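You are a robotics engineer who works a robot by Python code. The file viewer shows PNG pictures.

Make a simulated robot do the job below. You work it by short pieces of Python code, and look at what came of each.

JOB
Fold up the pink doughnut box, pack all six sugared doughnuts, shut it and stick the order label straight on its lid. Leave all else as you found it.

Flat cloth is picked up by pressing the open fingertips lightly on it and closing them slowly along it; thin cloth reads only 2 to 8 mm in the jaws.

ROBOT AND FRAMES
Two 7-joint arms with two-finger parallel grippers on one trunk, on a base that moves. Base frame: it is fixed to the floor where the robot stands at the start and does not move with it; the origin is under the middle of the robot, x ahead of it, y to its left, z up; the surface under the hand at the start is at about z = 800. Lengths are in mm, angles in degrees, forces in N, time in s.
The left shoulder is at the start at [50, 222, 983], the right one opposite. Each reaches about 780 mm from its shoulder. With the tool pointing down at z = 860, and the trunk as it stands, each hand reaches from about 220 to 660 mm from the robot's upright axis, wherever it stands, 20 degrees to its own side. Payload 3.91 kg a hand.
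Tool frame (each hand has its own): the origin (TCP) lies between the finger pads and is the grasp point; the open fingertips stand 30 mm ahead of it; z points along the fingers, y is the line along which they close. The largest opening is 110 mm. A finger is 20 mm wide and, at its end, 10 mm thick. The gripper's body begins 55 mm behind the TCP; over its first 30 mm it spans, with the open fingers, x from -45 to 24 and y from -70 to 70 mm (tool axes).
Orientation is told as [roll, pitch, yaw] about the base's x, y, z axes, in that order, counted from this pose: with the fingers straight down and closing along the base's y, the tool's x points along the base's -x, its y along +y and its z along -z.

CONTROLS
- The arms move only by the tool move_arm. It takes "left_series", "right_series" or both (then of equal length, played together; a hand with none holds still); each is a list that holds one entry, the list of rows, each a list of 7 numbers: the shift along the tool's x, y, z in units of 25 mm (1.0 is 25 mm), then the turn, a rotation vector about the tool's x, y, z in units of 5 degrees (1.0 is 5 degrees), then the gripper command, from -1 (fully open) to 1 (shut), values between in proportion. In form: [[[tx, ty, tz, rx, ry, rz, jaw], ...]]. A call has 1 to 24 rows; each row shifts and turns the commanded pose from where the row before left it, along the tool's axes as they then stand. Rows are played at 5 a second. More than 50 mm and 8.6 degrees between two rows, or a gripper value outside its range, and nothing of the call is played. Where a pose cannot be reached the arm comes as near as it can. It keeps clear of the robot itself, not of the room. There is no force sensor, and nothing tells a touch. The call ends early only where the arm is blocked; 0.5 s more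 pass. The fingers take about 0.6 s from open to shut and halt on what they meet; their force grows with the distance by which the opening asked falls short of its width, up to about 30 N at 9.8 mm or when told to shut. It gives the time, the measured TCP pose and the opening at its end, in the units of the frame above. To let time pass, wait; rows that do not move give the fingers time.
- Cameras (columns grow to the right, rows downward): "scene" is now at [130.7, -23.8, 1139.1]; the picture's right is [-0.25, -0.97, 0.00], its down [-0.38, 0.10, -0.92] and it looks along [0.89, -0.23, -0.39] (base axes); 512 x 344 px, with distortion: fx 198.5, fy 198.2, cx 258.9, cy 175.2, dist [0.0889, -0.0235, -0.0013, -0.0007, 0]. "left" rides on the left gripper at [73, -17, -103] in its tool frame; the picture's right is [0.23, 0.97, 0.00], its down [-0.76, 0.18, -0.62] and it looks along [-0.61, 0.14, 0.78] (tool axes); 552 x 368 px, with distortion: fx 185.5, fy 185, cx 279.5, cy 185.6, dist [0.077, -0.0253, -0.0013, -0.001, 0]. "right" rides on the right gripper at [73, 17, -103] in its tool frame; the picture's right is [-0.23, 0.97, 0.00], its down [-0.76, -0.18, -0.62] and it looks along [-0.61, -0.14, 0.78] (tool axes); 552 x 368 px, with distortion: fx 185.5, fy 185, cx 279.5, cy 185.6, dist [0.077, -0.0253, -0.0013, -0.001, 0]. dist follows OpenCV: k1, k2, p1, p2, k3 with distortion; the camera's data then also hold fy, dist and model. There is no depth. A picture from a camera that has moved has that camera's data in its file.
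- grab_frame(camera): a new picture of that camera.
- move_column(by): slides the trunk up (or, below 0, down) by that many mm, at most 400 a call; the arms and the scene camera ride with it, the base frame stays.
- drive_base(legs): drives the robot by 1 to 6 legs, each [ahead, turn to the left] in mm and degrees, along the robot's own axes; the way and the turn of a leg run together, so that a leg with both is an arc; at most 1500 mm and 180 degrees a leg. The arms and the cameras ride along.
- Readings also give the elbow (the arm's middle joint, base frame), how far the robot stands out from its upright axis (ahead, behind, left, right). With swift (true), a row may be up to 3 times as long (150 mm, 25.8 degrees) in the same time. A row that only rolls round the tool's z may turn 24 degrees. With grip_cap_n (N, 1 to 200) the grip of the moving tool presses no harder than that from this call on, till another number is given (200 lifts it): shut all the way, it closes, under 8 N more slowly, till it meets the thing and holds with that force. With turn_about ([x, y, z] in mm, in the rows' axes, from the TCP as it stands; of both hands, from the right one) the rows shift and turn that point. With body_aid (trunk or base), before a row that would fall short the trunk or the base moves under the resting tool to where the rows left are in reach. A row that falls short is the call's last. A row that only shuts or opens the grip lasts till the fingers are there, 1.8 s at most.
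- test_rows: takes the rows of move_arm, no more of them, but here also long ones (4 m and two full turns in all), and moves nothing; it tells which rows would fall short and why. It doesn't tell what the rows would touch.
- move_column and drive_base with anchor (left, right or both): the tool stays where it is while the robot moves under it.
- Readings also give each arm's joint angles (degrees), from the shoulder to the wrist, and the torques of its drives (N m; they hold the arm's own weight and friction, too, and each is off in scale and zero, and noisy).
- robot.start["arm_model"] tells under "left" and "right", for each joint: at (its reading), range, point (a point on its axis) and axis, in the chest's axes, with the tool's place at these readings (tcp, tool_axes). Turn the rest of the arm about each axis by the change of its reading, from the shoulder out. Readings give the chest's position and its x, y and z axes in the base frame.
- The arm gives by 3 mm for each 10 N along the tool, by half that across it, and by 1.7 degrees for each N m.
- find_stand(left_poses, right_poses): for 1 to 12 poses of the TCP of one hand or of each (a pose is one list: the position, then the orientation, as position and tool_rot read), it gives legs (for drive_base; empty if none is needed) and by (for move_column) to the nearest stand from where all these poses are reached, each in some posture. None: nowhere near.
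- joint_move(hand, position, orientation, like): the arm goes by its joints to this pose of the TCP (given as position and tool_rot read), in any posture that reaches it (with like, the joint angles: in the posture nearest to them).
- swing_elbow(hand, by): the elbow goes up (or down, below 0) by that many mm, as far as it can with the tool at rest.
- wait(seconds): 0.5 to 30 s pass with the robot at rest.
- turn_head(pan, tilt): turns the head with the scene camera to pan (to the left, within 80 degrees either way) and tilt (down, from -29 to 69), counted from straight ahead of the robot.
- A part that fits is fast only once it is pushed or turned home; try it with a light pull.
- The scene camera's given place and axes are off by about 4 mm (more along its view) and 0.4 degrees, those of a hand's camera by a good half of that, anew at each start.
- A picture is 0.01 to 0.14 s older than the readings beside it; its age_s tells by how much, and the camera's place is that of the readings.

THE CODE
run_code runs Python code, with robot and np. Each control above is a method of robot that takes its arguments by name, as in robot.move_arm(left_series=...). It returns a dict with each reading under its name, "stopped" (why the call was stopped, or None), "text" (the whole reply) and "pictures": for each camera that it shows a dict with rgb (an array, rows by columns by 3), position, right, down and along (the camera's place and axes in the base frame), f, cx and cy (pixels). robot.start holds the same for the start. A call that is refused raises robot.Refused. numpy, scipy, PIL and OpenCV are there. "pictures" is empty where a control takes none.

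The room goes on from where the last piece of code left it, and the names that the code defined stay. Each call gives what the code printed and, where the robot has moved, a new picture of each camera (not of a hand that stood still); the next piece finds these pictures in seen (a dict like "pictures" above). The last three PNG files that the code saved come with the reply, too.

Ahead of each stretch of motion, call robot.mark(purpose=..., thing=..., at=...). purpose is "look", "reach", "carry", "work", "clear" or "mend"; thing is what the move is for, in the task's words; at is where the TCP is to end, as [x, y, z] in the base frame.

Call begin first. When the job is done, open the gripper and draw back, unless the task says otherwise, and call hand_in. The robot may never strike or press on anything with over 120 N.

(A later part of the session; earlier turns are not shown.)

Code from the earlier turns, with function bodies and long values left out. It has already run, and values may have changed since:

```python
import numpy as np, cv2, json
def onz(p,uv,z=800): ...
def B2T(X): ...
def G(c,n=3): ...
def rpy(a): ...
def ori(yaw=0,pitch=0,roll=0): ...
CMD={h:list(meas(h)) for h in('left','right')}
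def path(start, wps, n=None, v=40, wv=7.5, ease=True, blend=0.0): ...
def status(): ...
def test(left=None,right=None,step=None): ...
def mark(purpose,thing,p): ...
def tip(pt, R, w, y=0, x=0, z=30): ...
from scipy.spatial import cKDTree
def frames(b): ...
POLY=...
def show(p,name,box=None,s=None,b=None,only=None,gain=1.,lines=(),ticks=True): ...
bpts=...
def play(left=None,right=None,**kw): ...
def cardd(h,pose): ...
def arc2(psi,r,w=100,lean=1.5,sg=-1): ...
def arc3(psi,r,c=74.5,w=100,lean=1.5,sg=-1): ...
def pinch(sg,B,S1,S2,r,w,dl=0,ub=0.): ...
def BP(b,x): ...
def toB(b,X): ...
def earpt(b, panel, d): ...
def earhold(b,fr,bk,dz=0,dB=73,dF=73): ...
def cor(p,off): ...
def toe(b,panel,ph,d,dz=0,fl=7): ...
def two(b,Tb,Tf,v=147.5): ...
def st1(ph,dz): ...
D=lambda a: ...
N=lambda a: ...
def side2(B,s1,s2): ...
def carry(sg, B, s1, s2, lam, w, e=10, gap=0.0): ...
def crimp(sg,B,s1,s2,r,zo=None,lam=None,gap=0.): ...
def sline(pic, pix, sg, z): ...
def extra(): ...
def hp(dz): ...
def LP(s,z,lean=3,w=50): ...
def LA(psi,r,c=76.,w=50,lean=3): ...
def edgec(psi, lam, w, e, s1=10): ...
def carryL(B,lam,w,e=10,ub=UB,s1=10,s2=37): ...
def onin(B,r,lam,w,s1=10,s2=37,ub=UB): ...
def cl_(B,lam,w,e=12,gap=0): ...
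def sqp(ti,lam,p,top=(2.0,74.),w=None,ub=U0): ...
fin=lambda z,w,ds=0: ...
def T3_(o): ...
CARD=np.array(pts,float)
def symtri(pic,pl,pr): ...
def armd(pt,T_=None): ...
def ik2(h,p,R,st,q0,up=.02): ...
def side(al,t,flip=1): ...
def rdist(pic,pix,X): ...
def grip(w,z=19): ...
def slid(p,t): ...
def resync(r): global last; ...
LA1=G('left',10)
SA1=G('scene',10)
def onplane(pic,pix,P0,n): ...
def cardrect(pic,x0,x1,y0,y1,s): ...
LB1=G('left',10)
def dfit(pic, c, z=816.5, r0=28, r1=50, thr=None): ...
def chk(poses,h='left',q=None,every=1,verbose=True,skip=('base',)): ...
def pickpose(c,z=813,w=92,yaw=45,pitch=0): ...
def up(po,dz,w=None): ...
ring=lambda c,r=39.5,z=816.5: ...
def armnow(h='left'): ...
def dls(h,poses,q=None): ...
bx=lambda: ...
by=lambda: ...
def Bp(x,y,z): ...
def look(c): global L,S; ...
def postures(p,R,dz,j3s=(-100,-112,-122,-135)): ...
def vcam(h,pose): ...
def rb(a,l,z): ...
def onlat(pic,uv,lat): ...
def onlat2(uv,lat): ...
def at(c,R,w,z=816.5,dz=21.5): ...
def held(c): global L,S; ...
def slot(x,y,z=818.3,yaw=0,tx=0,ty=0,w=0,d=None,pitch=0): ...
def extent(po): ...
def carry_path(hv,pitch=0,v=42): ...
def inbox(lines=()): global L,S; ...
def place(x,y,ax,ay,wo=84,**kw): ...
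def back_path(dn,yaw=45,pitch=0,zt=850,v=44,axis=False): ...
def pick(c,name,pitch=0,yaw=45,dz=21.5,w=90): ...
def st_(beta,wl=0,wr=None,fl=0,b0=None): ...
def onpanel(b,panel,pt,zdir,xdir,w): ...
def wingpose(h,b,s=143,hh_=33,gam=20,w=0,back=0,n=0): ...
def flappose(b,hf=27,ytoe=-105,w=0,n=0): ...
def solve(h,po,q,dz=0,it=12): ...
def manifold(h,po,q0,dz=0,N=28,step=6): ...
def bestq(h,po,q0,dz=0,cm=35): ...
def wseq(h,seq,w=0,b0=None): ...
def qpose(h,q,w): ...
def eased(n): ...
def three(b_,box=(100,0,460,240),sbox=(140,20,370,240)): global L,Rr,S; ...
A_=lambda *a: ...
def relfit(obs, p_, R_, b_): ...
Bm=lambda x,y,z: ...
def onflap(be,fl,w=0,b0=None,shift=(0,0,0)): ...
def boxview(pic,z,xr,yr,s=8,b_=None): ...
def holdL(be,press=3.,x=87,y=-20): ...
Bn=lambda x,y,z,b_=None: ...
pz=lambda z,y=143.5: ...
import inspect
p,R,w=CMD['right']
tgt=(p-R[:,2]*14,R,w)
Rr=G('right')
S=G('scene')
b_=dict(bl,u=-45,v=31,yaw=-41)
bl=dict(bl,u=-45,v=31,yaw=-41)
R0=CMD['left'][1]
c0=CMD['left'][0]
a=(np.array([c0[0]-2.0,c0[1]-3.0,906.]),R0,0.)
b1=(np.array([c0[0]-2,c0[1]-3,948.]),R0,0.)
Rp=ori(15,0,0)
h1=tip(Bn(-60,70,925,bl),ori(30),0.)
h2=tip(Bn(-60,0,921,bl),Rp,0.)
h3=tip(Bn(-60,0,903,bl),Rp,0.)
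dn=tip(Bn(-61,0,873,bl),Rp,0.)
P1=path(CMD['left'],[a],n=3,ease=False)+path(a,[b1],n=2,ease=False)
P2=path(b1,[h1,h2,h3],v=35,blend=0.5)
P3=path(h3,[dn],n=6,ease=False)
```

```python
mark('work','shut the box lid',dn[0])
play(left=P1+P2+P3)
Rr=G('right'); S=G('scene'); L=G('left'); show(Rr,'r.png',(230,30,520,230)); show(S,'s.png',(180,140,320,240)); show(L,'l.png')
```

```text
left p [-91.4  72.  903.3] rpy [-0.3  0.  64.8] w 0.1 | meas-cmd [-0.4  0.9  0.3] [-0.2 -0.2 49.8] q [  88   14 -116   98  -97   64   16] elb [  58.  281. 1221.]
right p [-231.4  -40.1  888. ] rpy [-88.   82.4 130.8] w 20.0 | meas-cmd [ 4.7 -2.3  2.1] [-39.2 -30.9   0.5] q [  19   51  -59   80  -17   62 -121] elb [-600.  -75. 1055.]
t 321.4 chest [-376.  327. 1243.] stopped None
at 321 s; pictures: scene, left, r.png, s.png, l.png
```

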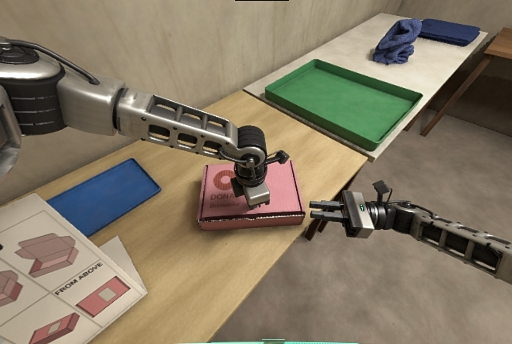

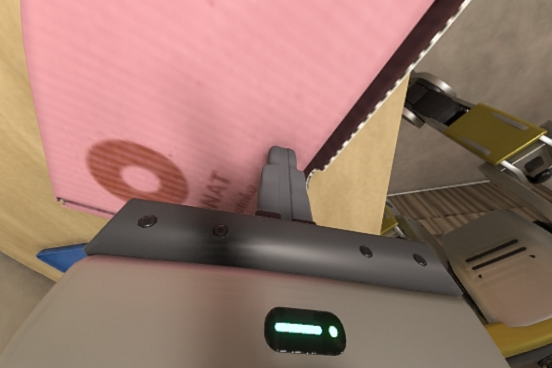

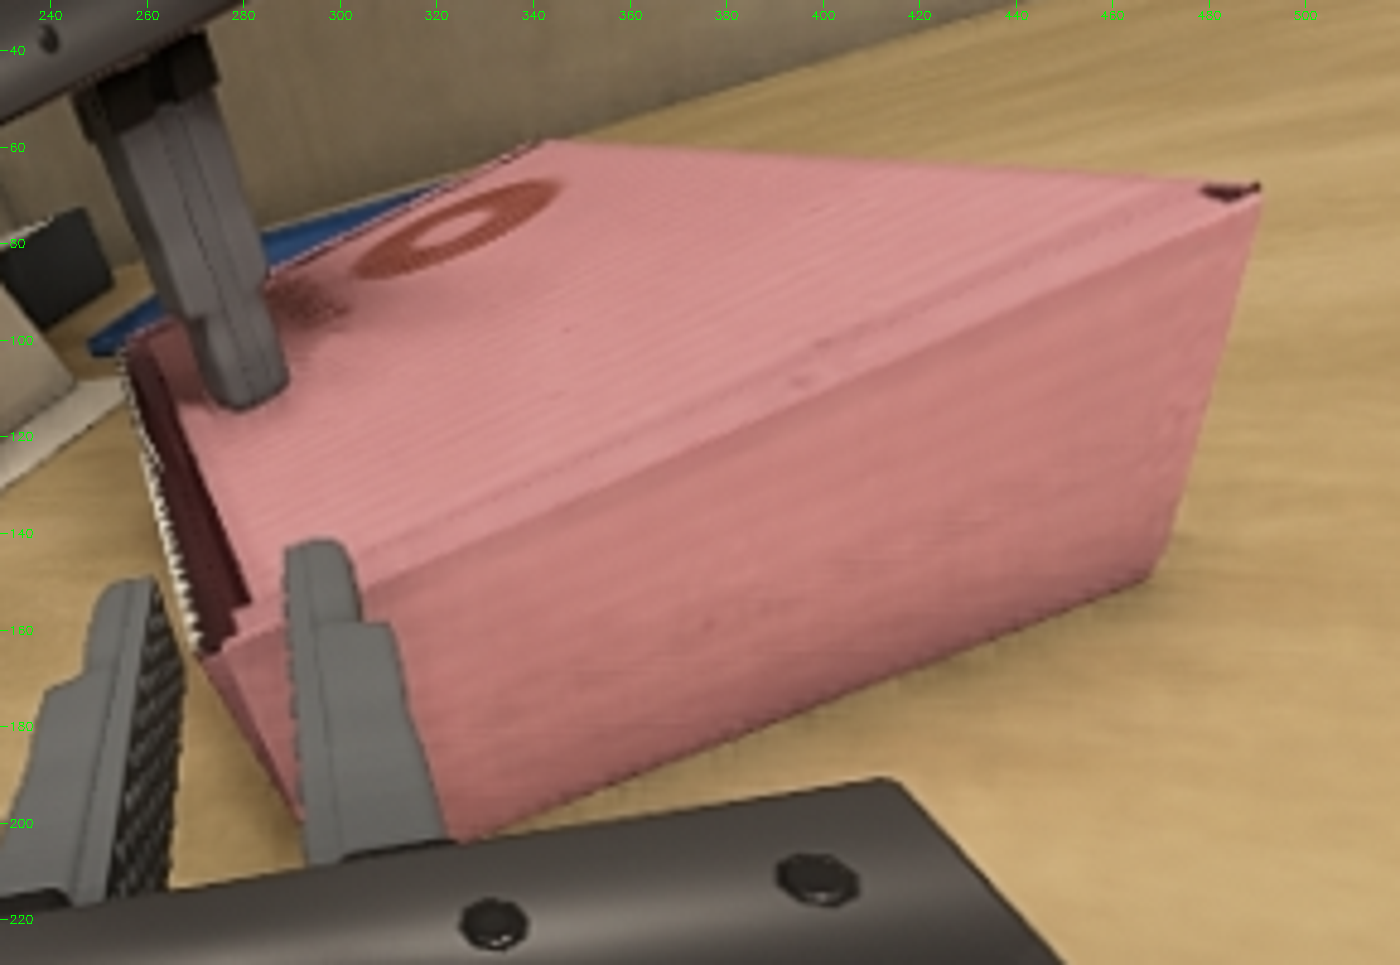

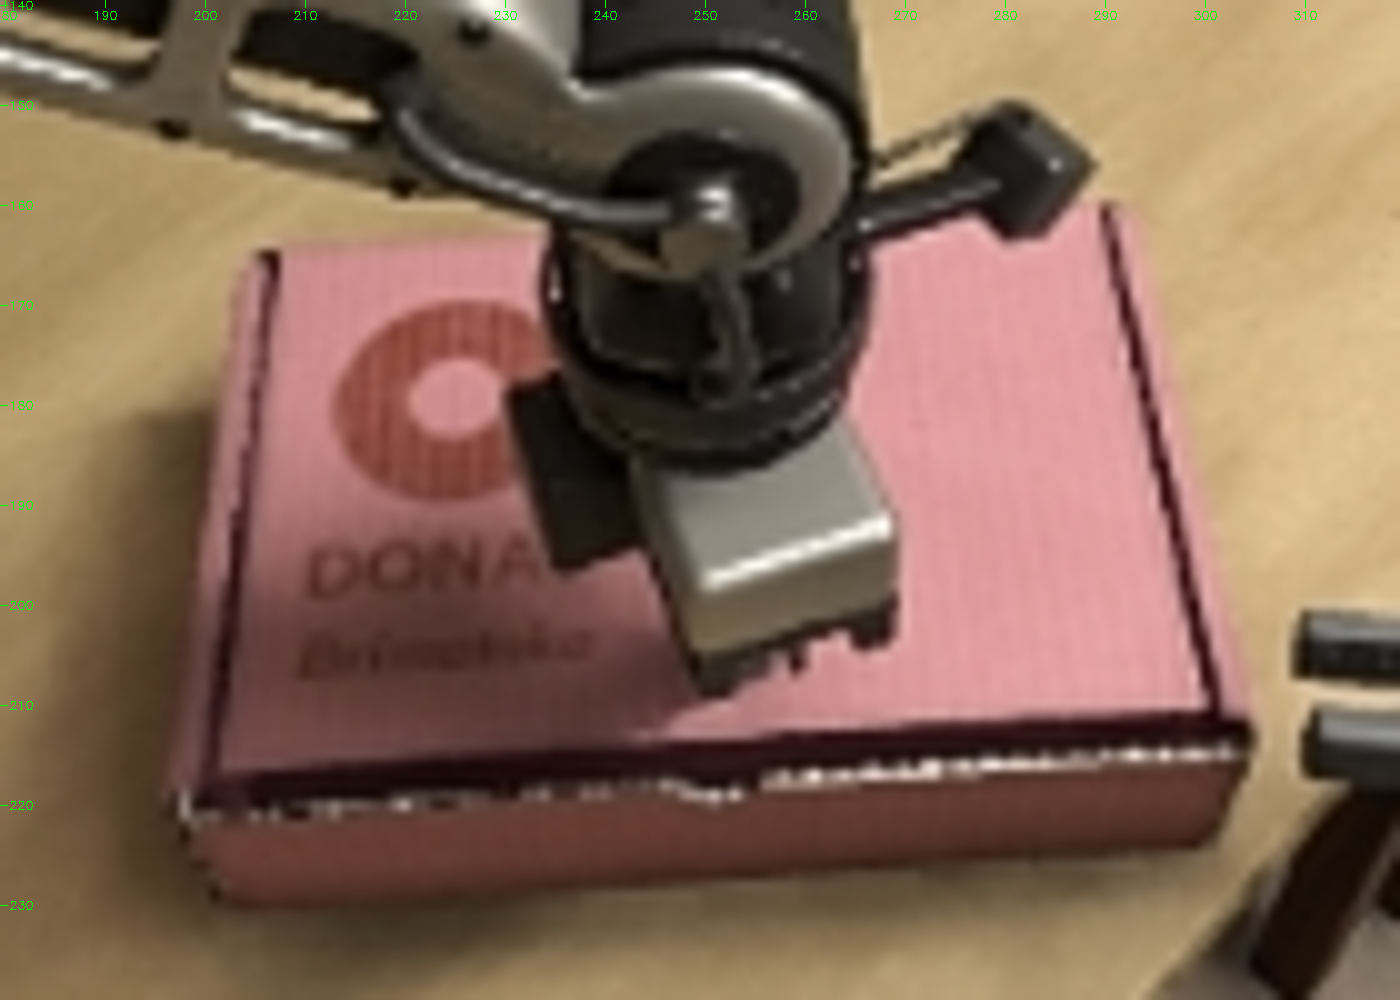

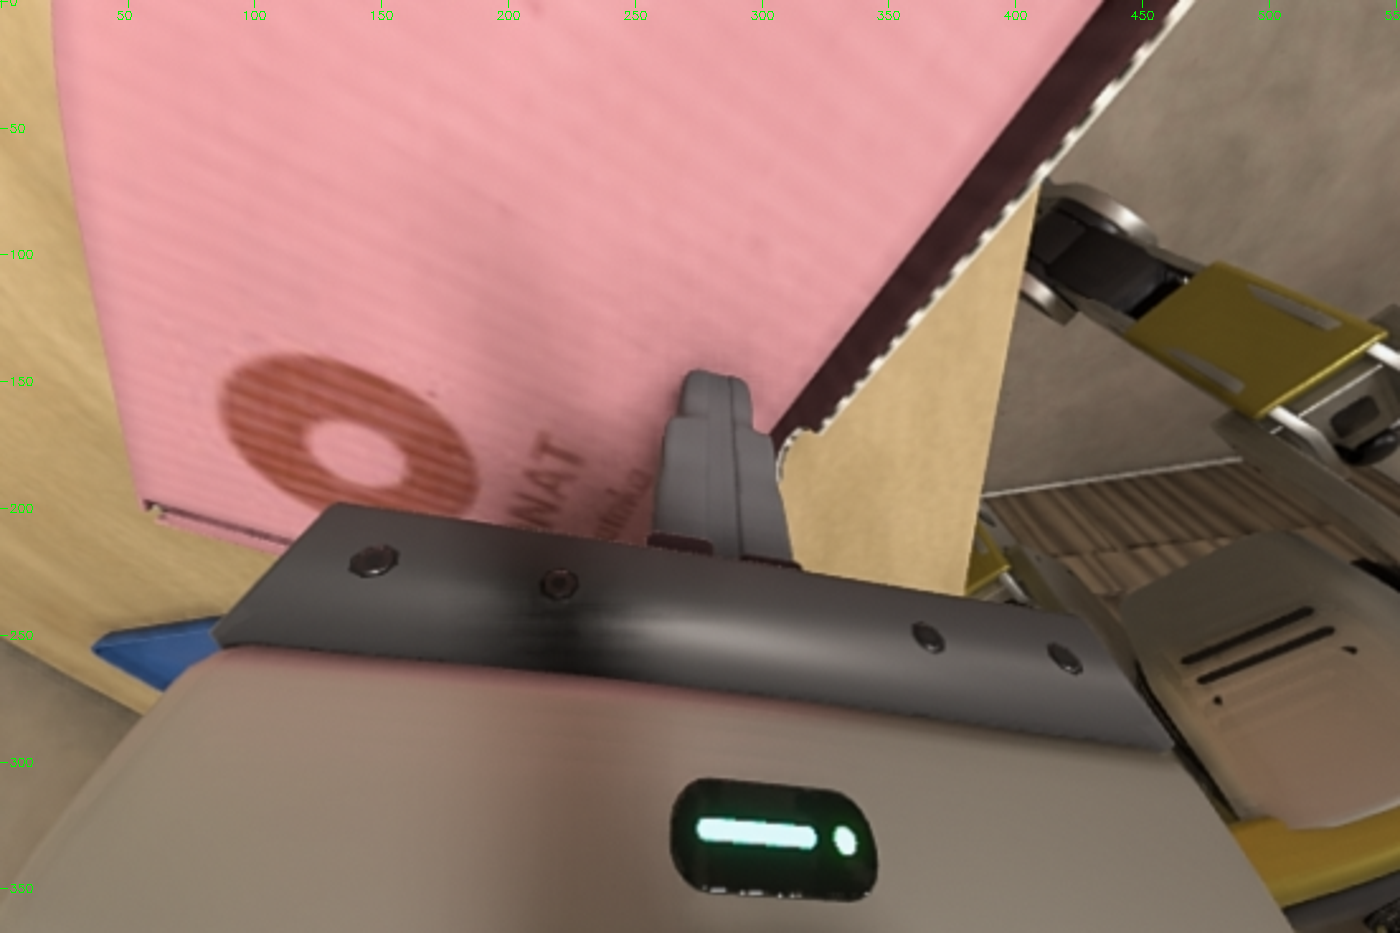

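```python
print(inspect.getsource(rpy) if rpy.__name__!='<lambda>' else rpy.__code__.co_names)
R0=np.diag([-1.,1.,-1.])
import types
used=set()
def names(co):
    s=set(co.co_names)
    for c in co.co_consts:
        if isinstance(c,types.CodeType): s|=names(c)
    return s
for k_,f_ in list(globals().items()):
    if isinstance(f_,types.FunctionType) and f_.__globals__ is globals():
        for n_ in names(f_.__code__):
            if n_ in globals() and not callable(globals()[n_]) and not isinstance(globals()[n_],types.ModuleType): used.add((n_,k_))
from collections import defaultdict
dd_=defaultdict(list)
for n_,k_ in used: dd_[n_].append(k_)
for n_ in sorted(dd_): print(n_,dd_[n_][:8])
status()
```

```text
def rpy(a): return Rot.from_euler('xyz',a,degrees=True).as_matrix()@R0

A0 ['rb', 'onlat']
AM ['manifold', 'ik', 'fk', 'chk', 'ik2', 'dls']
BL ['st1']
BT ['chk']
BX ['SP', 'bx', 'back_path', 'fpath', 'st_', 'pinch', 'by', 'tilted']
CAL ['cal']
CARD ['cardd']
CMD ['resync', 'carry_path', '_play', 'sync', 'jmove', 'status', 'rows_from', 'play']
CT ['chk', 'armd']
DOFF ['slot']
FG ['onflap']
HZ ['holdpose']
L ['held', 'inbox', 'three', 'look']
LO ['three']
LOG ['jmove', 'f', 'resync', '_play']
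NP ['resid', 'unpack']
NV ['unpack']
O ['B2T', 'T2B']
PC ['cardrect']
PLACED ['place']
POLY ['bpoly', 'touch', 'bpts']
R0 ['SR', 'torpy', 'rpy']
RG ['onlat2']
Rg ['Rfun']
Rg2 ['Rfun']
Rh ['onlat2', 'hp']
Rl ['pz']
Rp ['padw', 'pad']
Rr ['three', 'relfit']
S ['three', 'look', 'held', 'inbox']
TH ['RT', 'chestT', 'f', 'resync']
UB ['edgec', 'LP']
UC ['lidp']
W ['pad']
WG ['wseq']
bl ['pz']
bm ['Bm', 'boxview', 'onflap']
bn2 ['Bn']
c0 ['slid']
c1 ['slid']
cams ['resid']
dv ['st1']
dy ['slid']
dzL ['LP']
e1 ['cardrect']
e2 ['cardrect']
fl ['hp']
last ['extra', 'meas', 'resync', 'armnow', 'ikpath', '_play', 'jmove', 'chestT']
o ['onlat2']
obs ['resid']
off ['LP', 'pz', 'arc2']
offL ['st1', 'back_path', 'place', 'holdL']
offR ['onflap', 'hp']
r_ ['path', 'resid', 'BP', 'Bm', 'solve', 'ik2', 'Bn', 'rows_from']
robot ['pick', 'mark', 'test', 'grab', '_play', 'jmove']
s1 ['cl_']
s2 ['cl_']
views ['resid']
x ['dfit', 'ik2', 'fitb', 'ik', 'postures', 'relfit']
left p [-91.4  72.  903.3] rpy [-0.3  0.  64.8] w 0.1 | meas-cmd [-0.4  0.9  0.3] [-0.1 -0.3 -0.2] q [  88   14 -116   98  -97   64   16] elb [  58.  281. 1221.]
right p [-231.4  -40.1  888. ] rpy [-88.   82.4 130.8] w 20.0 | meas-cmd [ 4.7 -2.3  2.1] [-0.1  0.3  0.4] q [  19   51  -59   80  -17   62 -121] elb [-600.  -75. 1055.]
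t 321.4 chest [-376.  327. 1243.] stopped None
at 321 s; pictures: none, as the robot has not moved
```

```python
print(CARD)
show(LA1,'a.png'); show(LB1,'b.png'); show(SA1,'c.png')
```

```text
[[-47.   368.   800.  ]
 [-42.17 368.   808.8 ]
 [-37.33 368.   817.6 ]
 ...
 [103.   775.   805.  ]
 [118.   775.   805.  ]
 [133.   775.   805.  ]]
at 321 s; pictures: a.png, b.png, c.png
```

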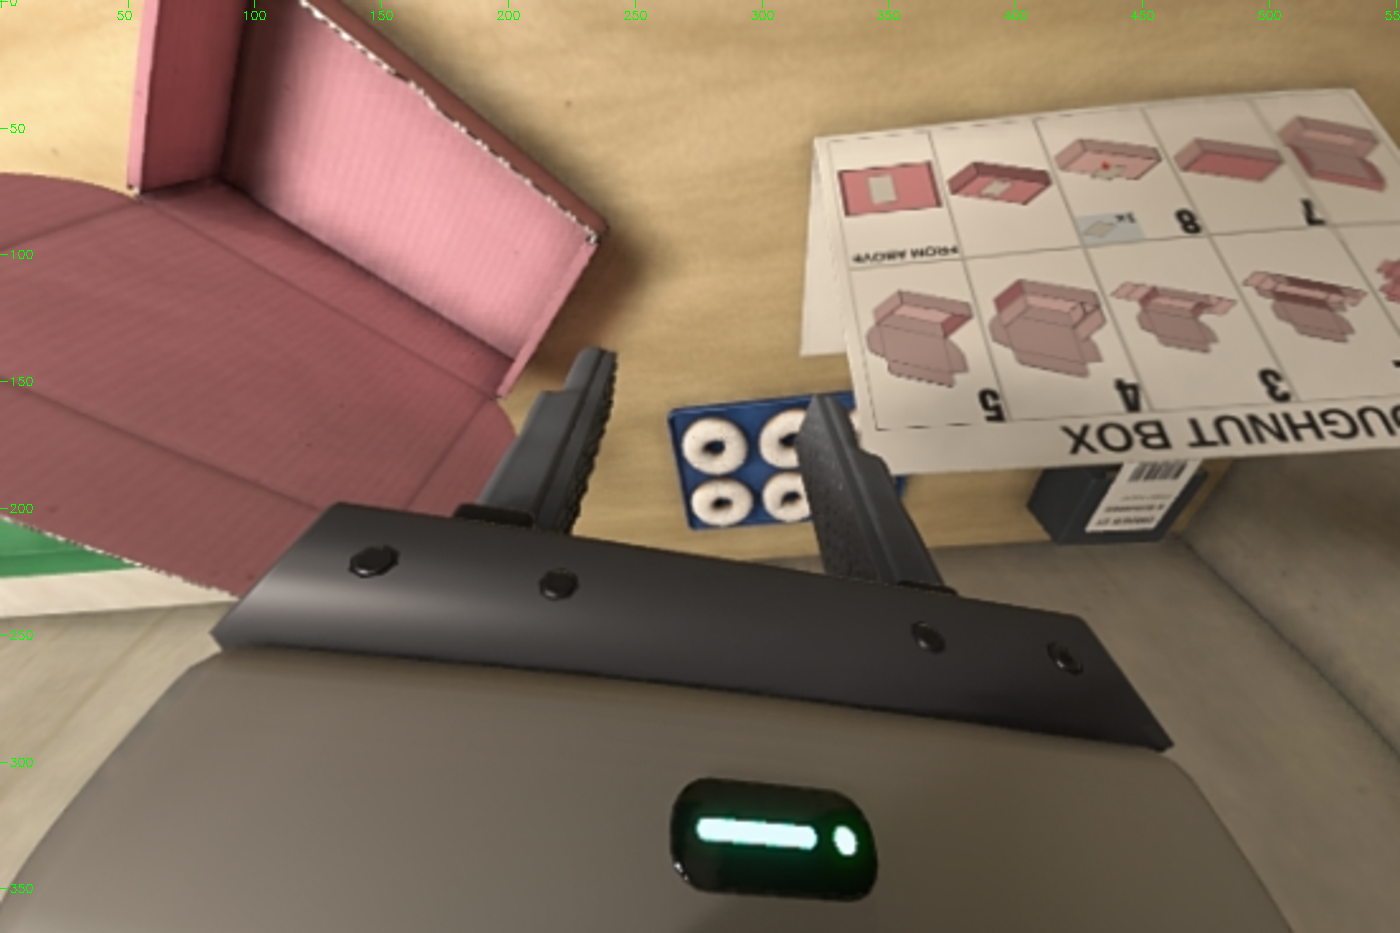

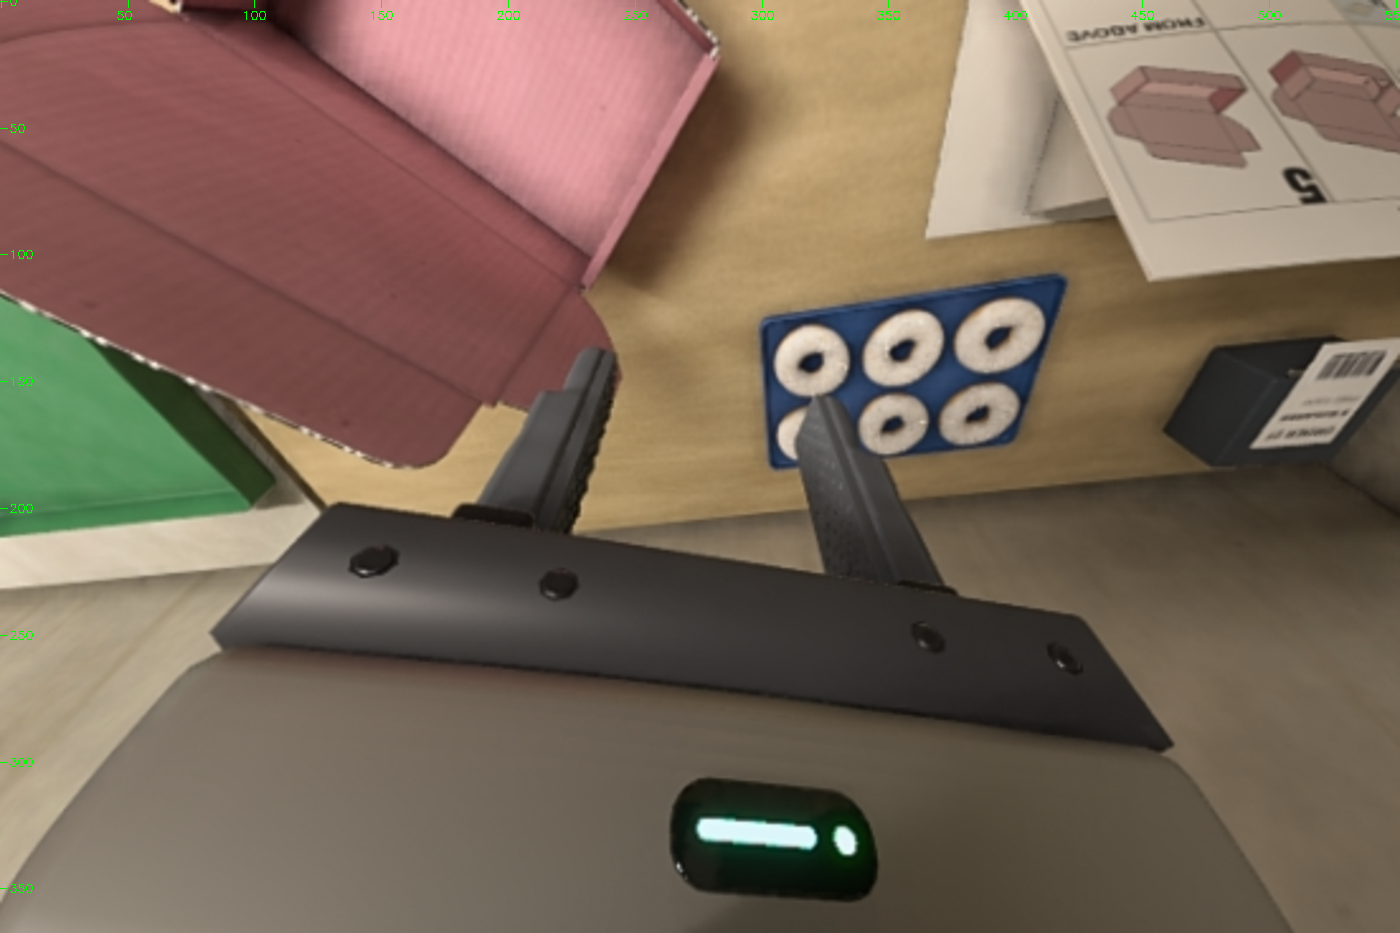

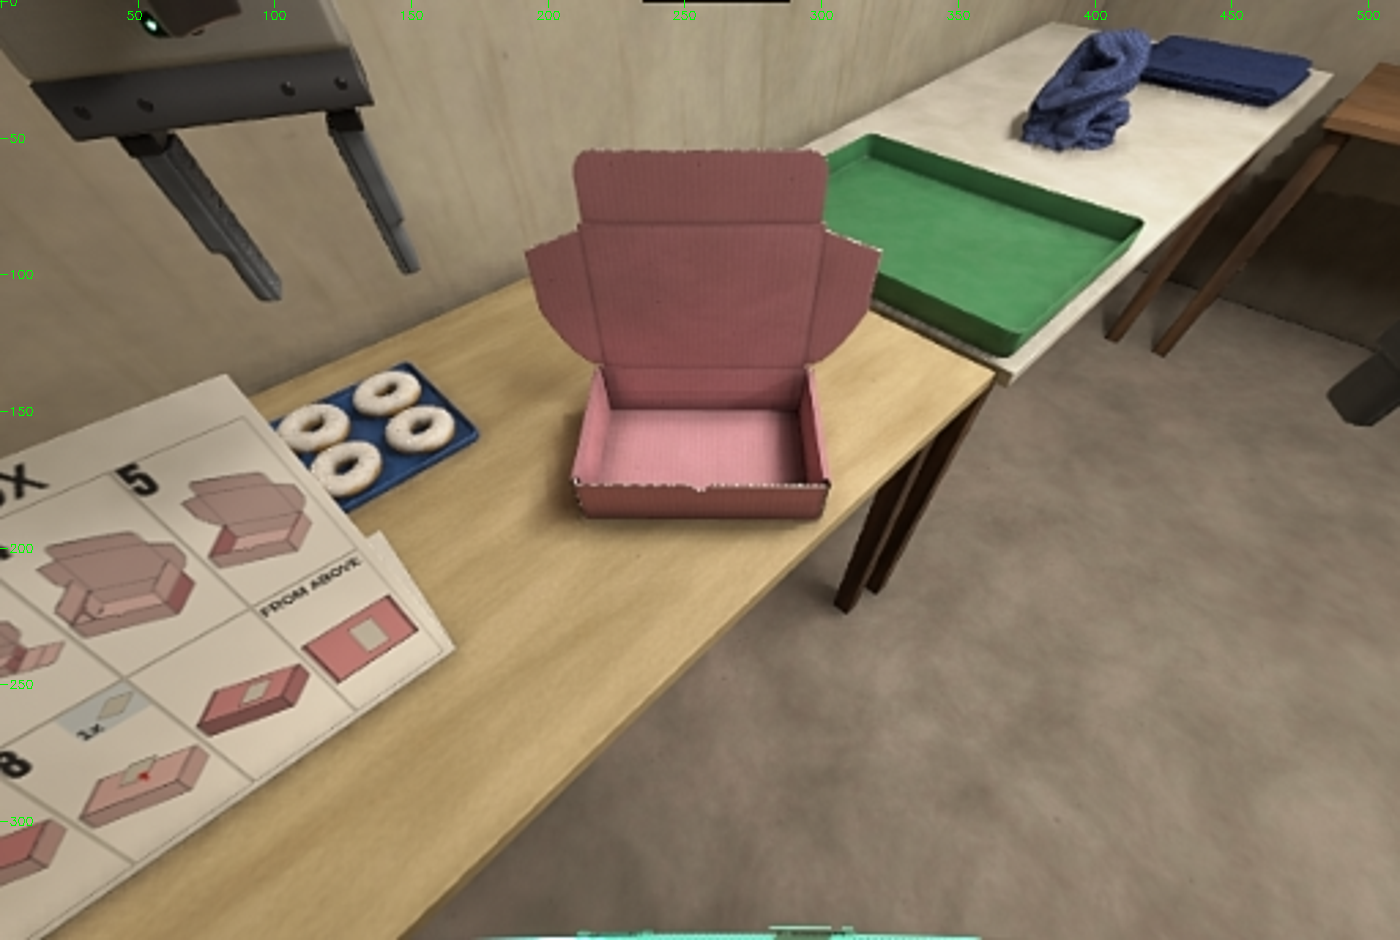

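```python
bsh=dict(bl,lid=94.5)
try:
    BT=cKDTree(np.vstack(list(bpts(bsh).values())))
except Exception as e:
    print(e); BT=cKDTree(bpts(bsh))
# walls from old picture
for px in [(467,211),(486,184),(400,213),(300,218)]: print(px,B2T(onz(LA1,px,800)).round())
for px in [(527,182),(460,186),(300,203)]: print(px,B2T(onz(LB1,px,800)).round())
for pit in (0,-8,-15,-22):
    g_=tip([274,736,870],ori(0,pit),95.)
    for dz in (0,50):
        po=up(g_,dz); print(pit,dz,cardd('left',po),postures(po[0],po[1],0))
```

```text
(467, 211) [[479. 908. 800.]]
(486, 184) [[355. 905. 800.]]
(400, 213) [[469. 682. 800.]]
(300, 218) [[463. 312. 800.]]
(527, 182) [[476. 907. 800.]]
(460, 186) [[466. 710. 800.]]
(300, 203) [[479. 195. 800.]]
0 0 76 [(-100, 1228, 68), (-112, 1228, 68), (-122, 1089, -17), (-135, 1227, 68)]
0 50 71 [(-100, 1249, 95), (-112, 1090, -4), (-122, 1228, 84), (-135, 1177, 55)]
-8 0 63 [(-100, 1254, 63), (-112, 1247, 59), (-122, 1239, 55), (-135, 1216, 44)]
-8 50 49 [(-100, 1267, 89), (-112, 1240, 78), (-122, 1186, 54), (-135, 1161, 43)]
-15 0 56 [(-100, 1271, 50), (-112, 1042, -39), (-122, 1081, -24), (-135, 1184, 17)]
-15 50 32 [(-100, 1283, 78), (-112, 1241, 66), (-122, 1157, 35), (-135, 1157, 35)]
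-22 0 38 [(-100, 1284, 33), (-112, 1271, 29), (-122, 1251, 23), (-135, 1189, 4)]
-22 50 27 [(-100, 1301, 55), (-112, 1250, 52), (-122, 1167, 30), (-135, 1167, 29)]
at 321 s; pictures: none, as the robot has not moved
```

```python
cc=tuple(CMD['left']); t1=(cc[0]+[8,10,45],cc[1],0.)
mark('clear','shut box lid',t1[0])
play(left=path(cc,[up(cc,18),t1],v=16,blend=.4))
Rr=G('right'); S=G('scene'); L=G('left'); show(Rr,'r.png',(230,30,520,230),b=bsh,only=['lid','oR','front']); show(S,'s.png',(180,140,320,240))
```

```text
left p [-82.9  82.  948.6] rpy [-0.4  0.1 64.9] w 0.1 | meas-cmd [0.2 1.  0.6] [-0.3 -0.3 -0.1] q [  93   18 -113  103  -93   68   15] elb [  70.  299. 1247.]
right p [-231.3  -40.2  887.9] rpy [-88.1  82.4 130.7] w 20.0 | meas-cmd [ 4.8 -2.4  2. ] [-0.1  0.3  0.4] q [  19   51  -59   80  -17   62 -121] elb [-600.  -75. 1055.]
t 322.6 chest [-376.  327. 1243.] stopped None
at 323 s; pictures: scene, left, r.png, s.png
```

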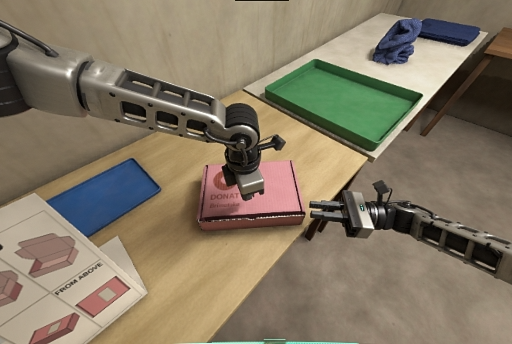

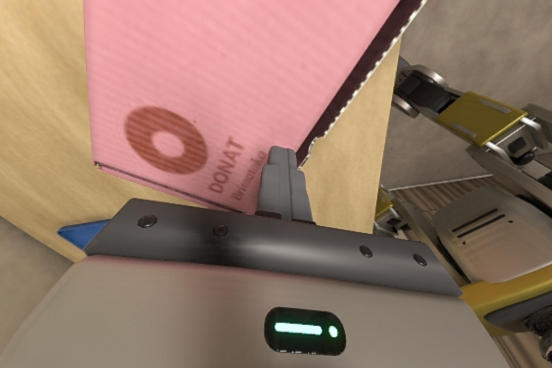

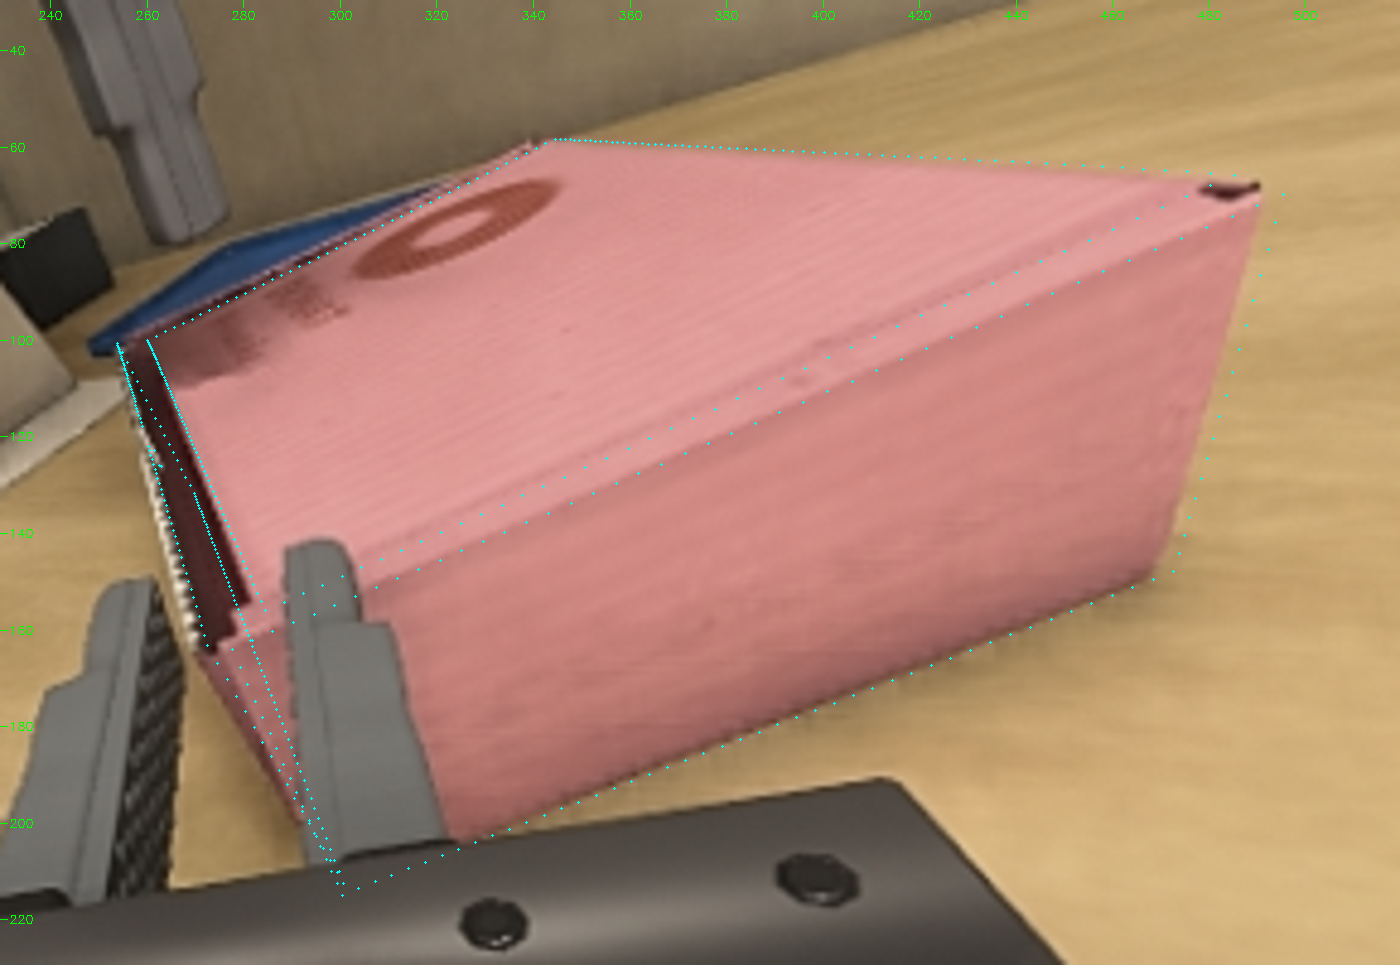

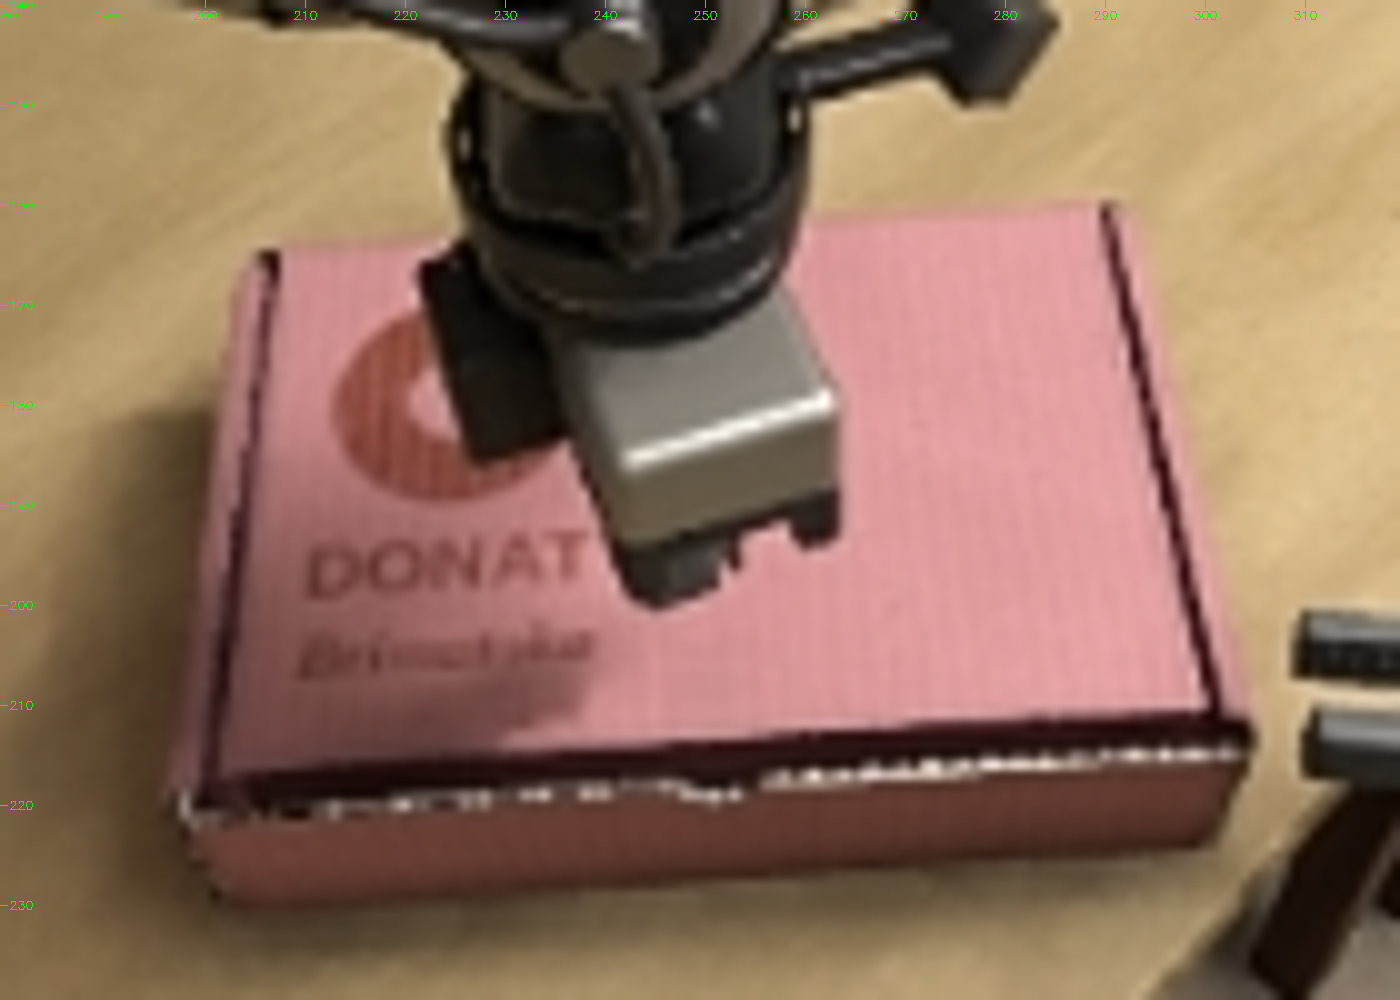

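```python
Lsh,Ssh,Rsh=L,S,Rr
cc=tuple(CMD['left'])
v1=(np.array([195,262,965.]),ori(48),60.)
v2=(np.array([275,420,968.]),ori(45),90.)
v3=(np.array([268,610,965.]),ori(40),100.)
PL=path(cc,[v1,v2,v3],v=45,blend=1.2)
print(len(PL)); qe=chk(PL,every=2); test(left=PL)
```

```text
18
0 [-69.  90. 949.] q [  93   21 -114  105  -93   67   13] elb [  81.  310. 1250.] armcard,handcard,armbox,handbox,jmargin,reach (143, 256, 210, 46, 33, 389)
2 [ -5. 132. 953.] q [  95   34 -116  108  -93   67   -1] elb [ 105.  373. 1258.] armcard,handcard,armbox,handbox,jmargin,reach (132, 195, 214, 50, 31, 376)
4 [ 67. 179. 957.] q [  98   47 -118  107  -92   67  -20] elb [ 114.  439. 1262.] armcard,handcard,armbox,handbox,jmargin,reach (110, 138, 221, 61, 29, 380)
6 [138. 225. 962.] q [  99   57 -120  102  -89   67  -40] elb [ 111.  491. 1262.] armcard,handcard,armbox,handbox,jmargin,reach (96, 87, 249, 128, 27, 402)
8 [200. 280. 965.] q [ 100   65 -120   94  -87   69  -59] elb [ 103.  532. 1258.] armcard,handcard,armbox,handbox,jmargin,reach (99, 78, 294, 206, 27, 427)
10 [241. 354. 967.] q [ 102   74 -121   90  -87   70  -74] elb [  85.  577. 1252.] armcard,handcard,armbox,handbox,jmargin,reach (111, 84, 349, 261, 26, 443)
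12 [270. 432. 967.] q [ 103   83 -121   84  -86   72  -90] elb [  64.  615. 1245.] armcard,handcard,armbox,handbox,jmargin,reach (110, 96, 409, 321, 26, 461)
14 [271. 516. 966.] q [ 105   93 -120   82  -89   74 -103] elb [  31.  656. 1233.] armcard,handcard,armbox,handbox,jmargin,reach (98, 95, 419, 374, 27, 468)
16 [269. 593. 965.] q [ 106  101 -119   77  -90   76 -117] elb [   2.  681. 1223.] armcard,handcard,armbox,handbox,jmargin,reach (88, 90, 419, 422, 28, 483)
17 [268. 610. 965.] q [ 106  102 -118   76  -90   77 -121] elb [  -3.  684. 1222.] armcard,handcard,armbox,handbox,jmargin,reach (86, 88, 419, 434, 29, 487)
min [ 86  72 210  46  26 375] maxreach 487
every row is in reach
at 323 s; pictures: scene
```

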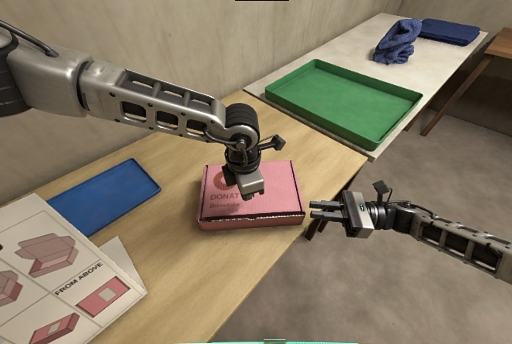

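```python
cc=tuple(CMD['left'])
v1=(np.array([195,262,962.]),ori(88),50.)
v2=(np.array([272,420,965.]),ori(108),80.)
v3=(np.array([274,640,960.]),ori(135),100.)
hvL=tip([274,736,915],ori(180),100.); gL=tip([274,736,871],ori(180),100.)
PL=path(cc,[v1,v2,v3],v=45,blend=1.2)
PL2=path(v3,[hvL,gL],v=30)
print(len(PL)); qe=chk(PL+PL2,every=2); test(left=PL)
```

```text
18
0 [-68.  91. 949.] q [  93   21 -114  105  -93   67   15] elb [  82.  311. 1250.] armcard,handcard,armbox,handbox,jmargin,reach (143, 256, 210, 46, 33, 389)
2 [ -1. 134. 952.] q [  95   35 -116  108  -93   67   10] elb [ 106.  376. 1257.] armcard,handcard,armbox,handbox,jmargin,reach (130, 195, 213, 49, 31, 376)
4 [ 73. 183. 956.] q [  97   48 -118  107  -92   67    1] elb [ 115.  444. 1260.] armcard,handcard,armbox,handbox,jmargin,reach (106, 137, 221, 60, 29, 381)
6 [147. 231. 960.] q [  99   58 -119  100  -89   68  -10] elb [ 111.  496. 1259.] armcard,handcard,armbox,handbox,jmargin,reach (94, 94, 251, 124, 28, 406)
8 [208. 292. 962.] q [ 100   66 -120   94  -87   69  -18] elb [ 100.  539. 1256.] armcard,handcard,armbox,handbox,jmargin,reach (99, 73, 300, 198, 27, 430)
10 [248. 370. 964.] q [ 101   76 -121   89  -87   70  -22] elb [  81.  586. 1250.] armcard,handcard,armbox,handbox,jmargin,reach (110, 89, 360, 272, 26, 447)
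12 [271. 454. 964.] q [ 103   85 -121   84  -87   72  -25] elb [  56.  626. 1242.] armcard,handcard,armbox,handbox,jmargin,reach (106, 110, 419, 340, 26, 463)
14 [273. 542. 962.] q [ 104   95 -120   80  -88   74  -27] elb [  23.  663. 1231.] armcard,handcard,armbox,handbox,jmargin,reach (93, 113, 419, 402, 27, 475)
16 [274. 622. 960.] q [ 105  101 -119   72  -88   75  -31] elb [   1.  682. 1223.] armcard,handcard,armbox,handbox,jmargin,reach (86, 116, 419, 460, 28, 498)
18 [274. 646. 959.] q [ 105  102 -119   68  -87   75  -30] elb [  -3.  684. 1222.] armcard,handcard,armbox,handbox,jmargin,reach (84, 118, 419, 478, 28, 507)
20 [274. 671. 955.] q [ 105  102 -120   64  -86   74  -23] elb [  -4.  685. 1221.] armcard,handcard,armbox,handbox,jmargin,reach (82, 121, 419, 500, 27, 518)
22 [274. 700. 951.] q [ 104  102 -122   58  -83   73  -16] elb [  -3.  684. 1221.] armcard,handcard,armbox,handbox,jmargin,reach (80, 126, 419, 523, 25, 532)
24 [274. 728. 946.] q [  98  100 -122   51  -75   70  -10] elb [   4.  679. 1228.] armcard,handcard,armbox,handbox,jmargin,reach (82, 131, 419, 549, 25, 547)
26 [274. 736. 912.] q [  76   93 -122   44  -53   61  -14] elb [  28.  658. 1232.] armcard,handcard,armbox,handbox,jmargin,reach (73, 124, 419, 554, 25, 558)
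27 [274. 736. 901.] q [  71   91 -122   42  -47   59  -16] elb [  35.  651. 1228.] armcard,handcard,armbox,handbox,jmargin,reach (68, 122, 419, 553, 25, 561)
min [ 68  73 210  46  25 376] maxreach 561
every row is in reach
at 323 s; pictures: scene
```

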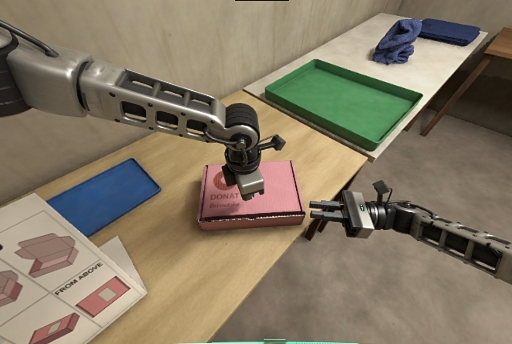

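```python
mark('reach','order label',gL[0])
play(left=PL)
L1=G('left'); show(L1,'l.png')
print('armd',armd(armnow()))
```

```text
left p [273.9 640.8 960. ] rpy [  0.2  -0.2 135.1] w 100.5 | meas-cmd [-0.1  0.8  0. ] [-0.   0.3  0.1] q [ 103  101 -118   69  -87   75  -32] elb [  -2.  685. 1223.]
right p [-231.3  -40.1  887.8] rpy [-88.1  82.4 130.7] w 20.0 | meas-cmd [ 4.8 -2.3  1.9] [-0.1  0.3  0.4] q [  20   51  -60   80  -16   61 -122] elb [-598.  -78. 1057.]
t 327.0 chest [-378.  328. 1241.] stopped None
armd 84.75320347220429
at 327 s; pictures: scene, left, l.png
```

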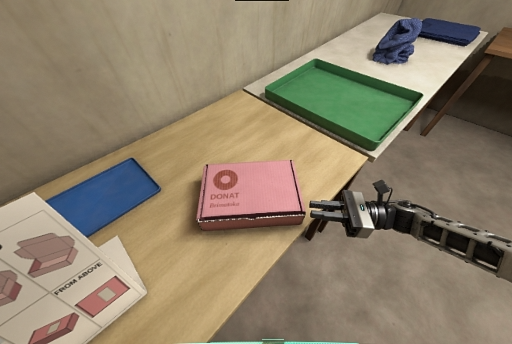

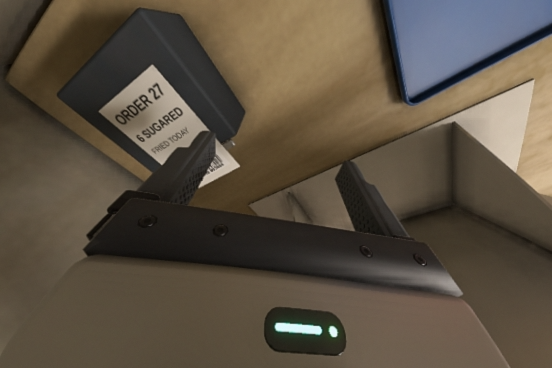

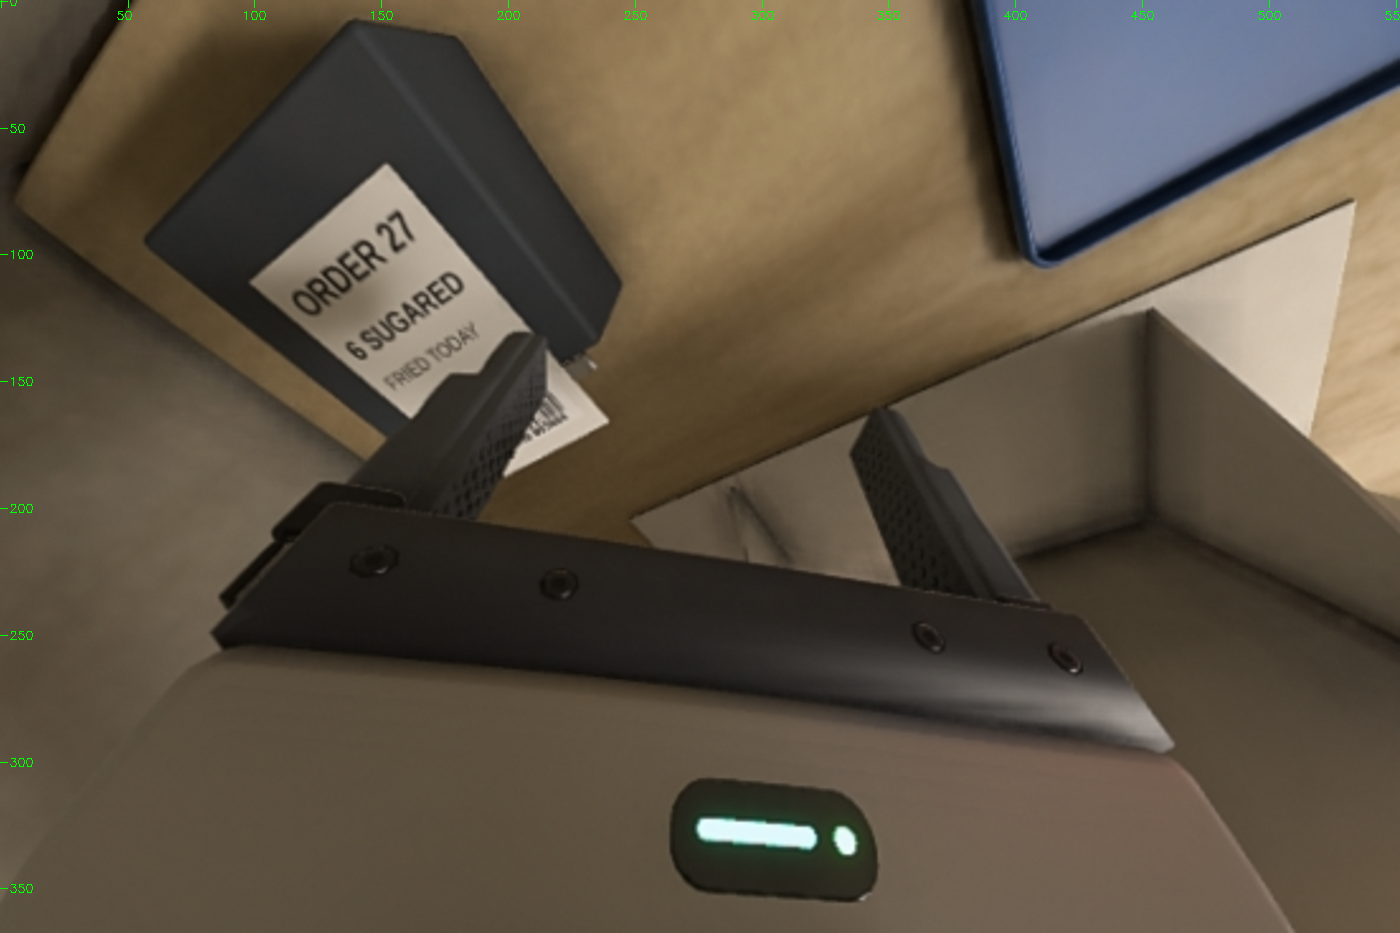

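```python
L1=G('left',8); show(L1,'l.png',(50,0,270,200),gain=1.6); show(L1,'l2.png',(195,115,255,195),gain=1.8)
show(LB1,'b.png',(455,125,552,190),gain=1.5)
```

```text
at 327 s; pictures: l.png, l2.png, b.png
```

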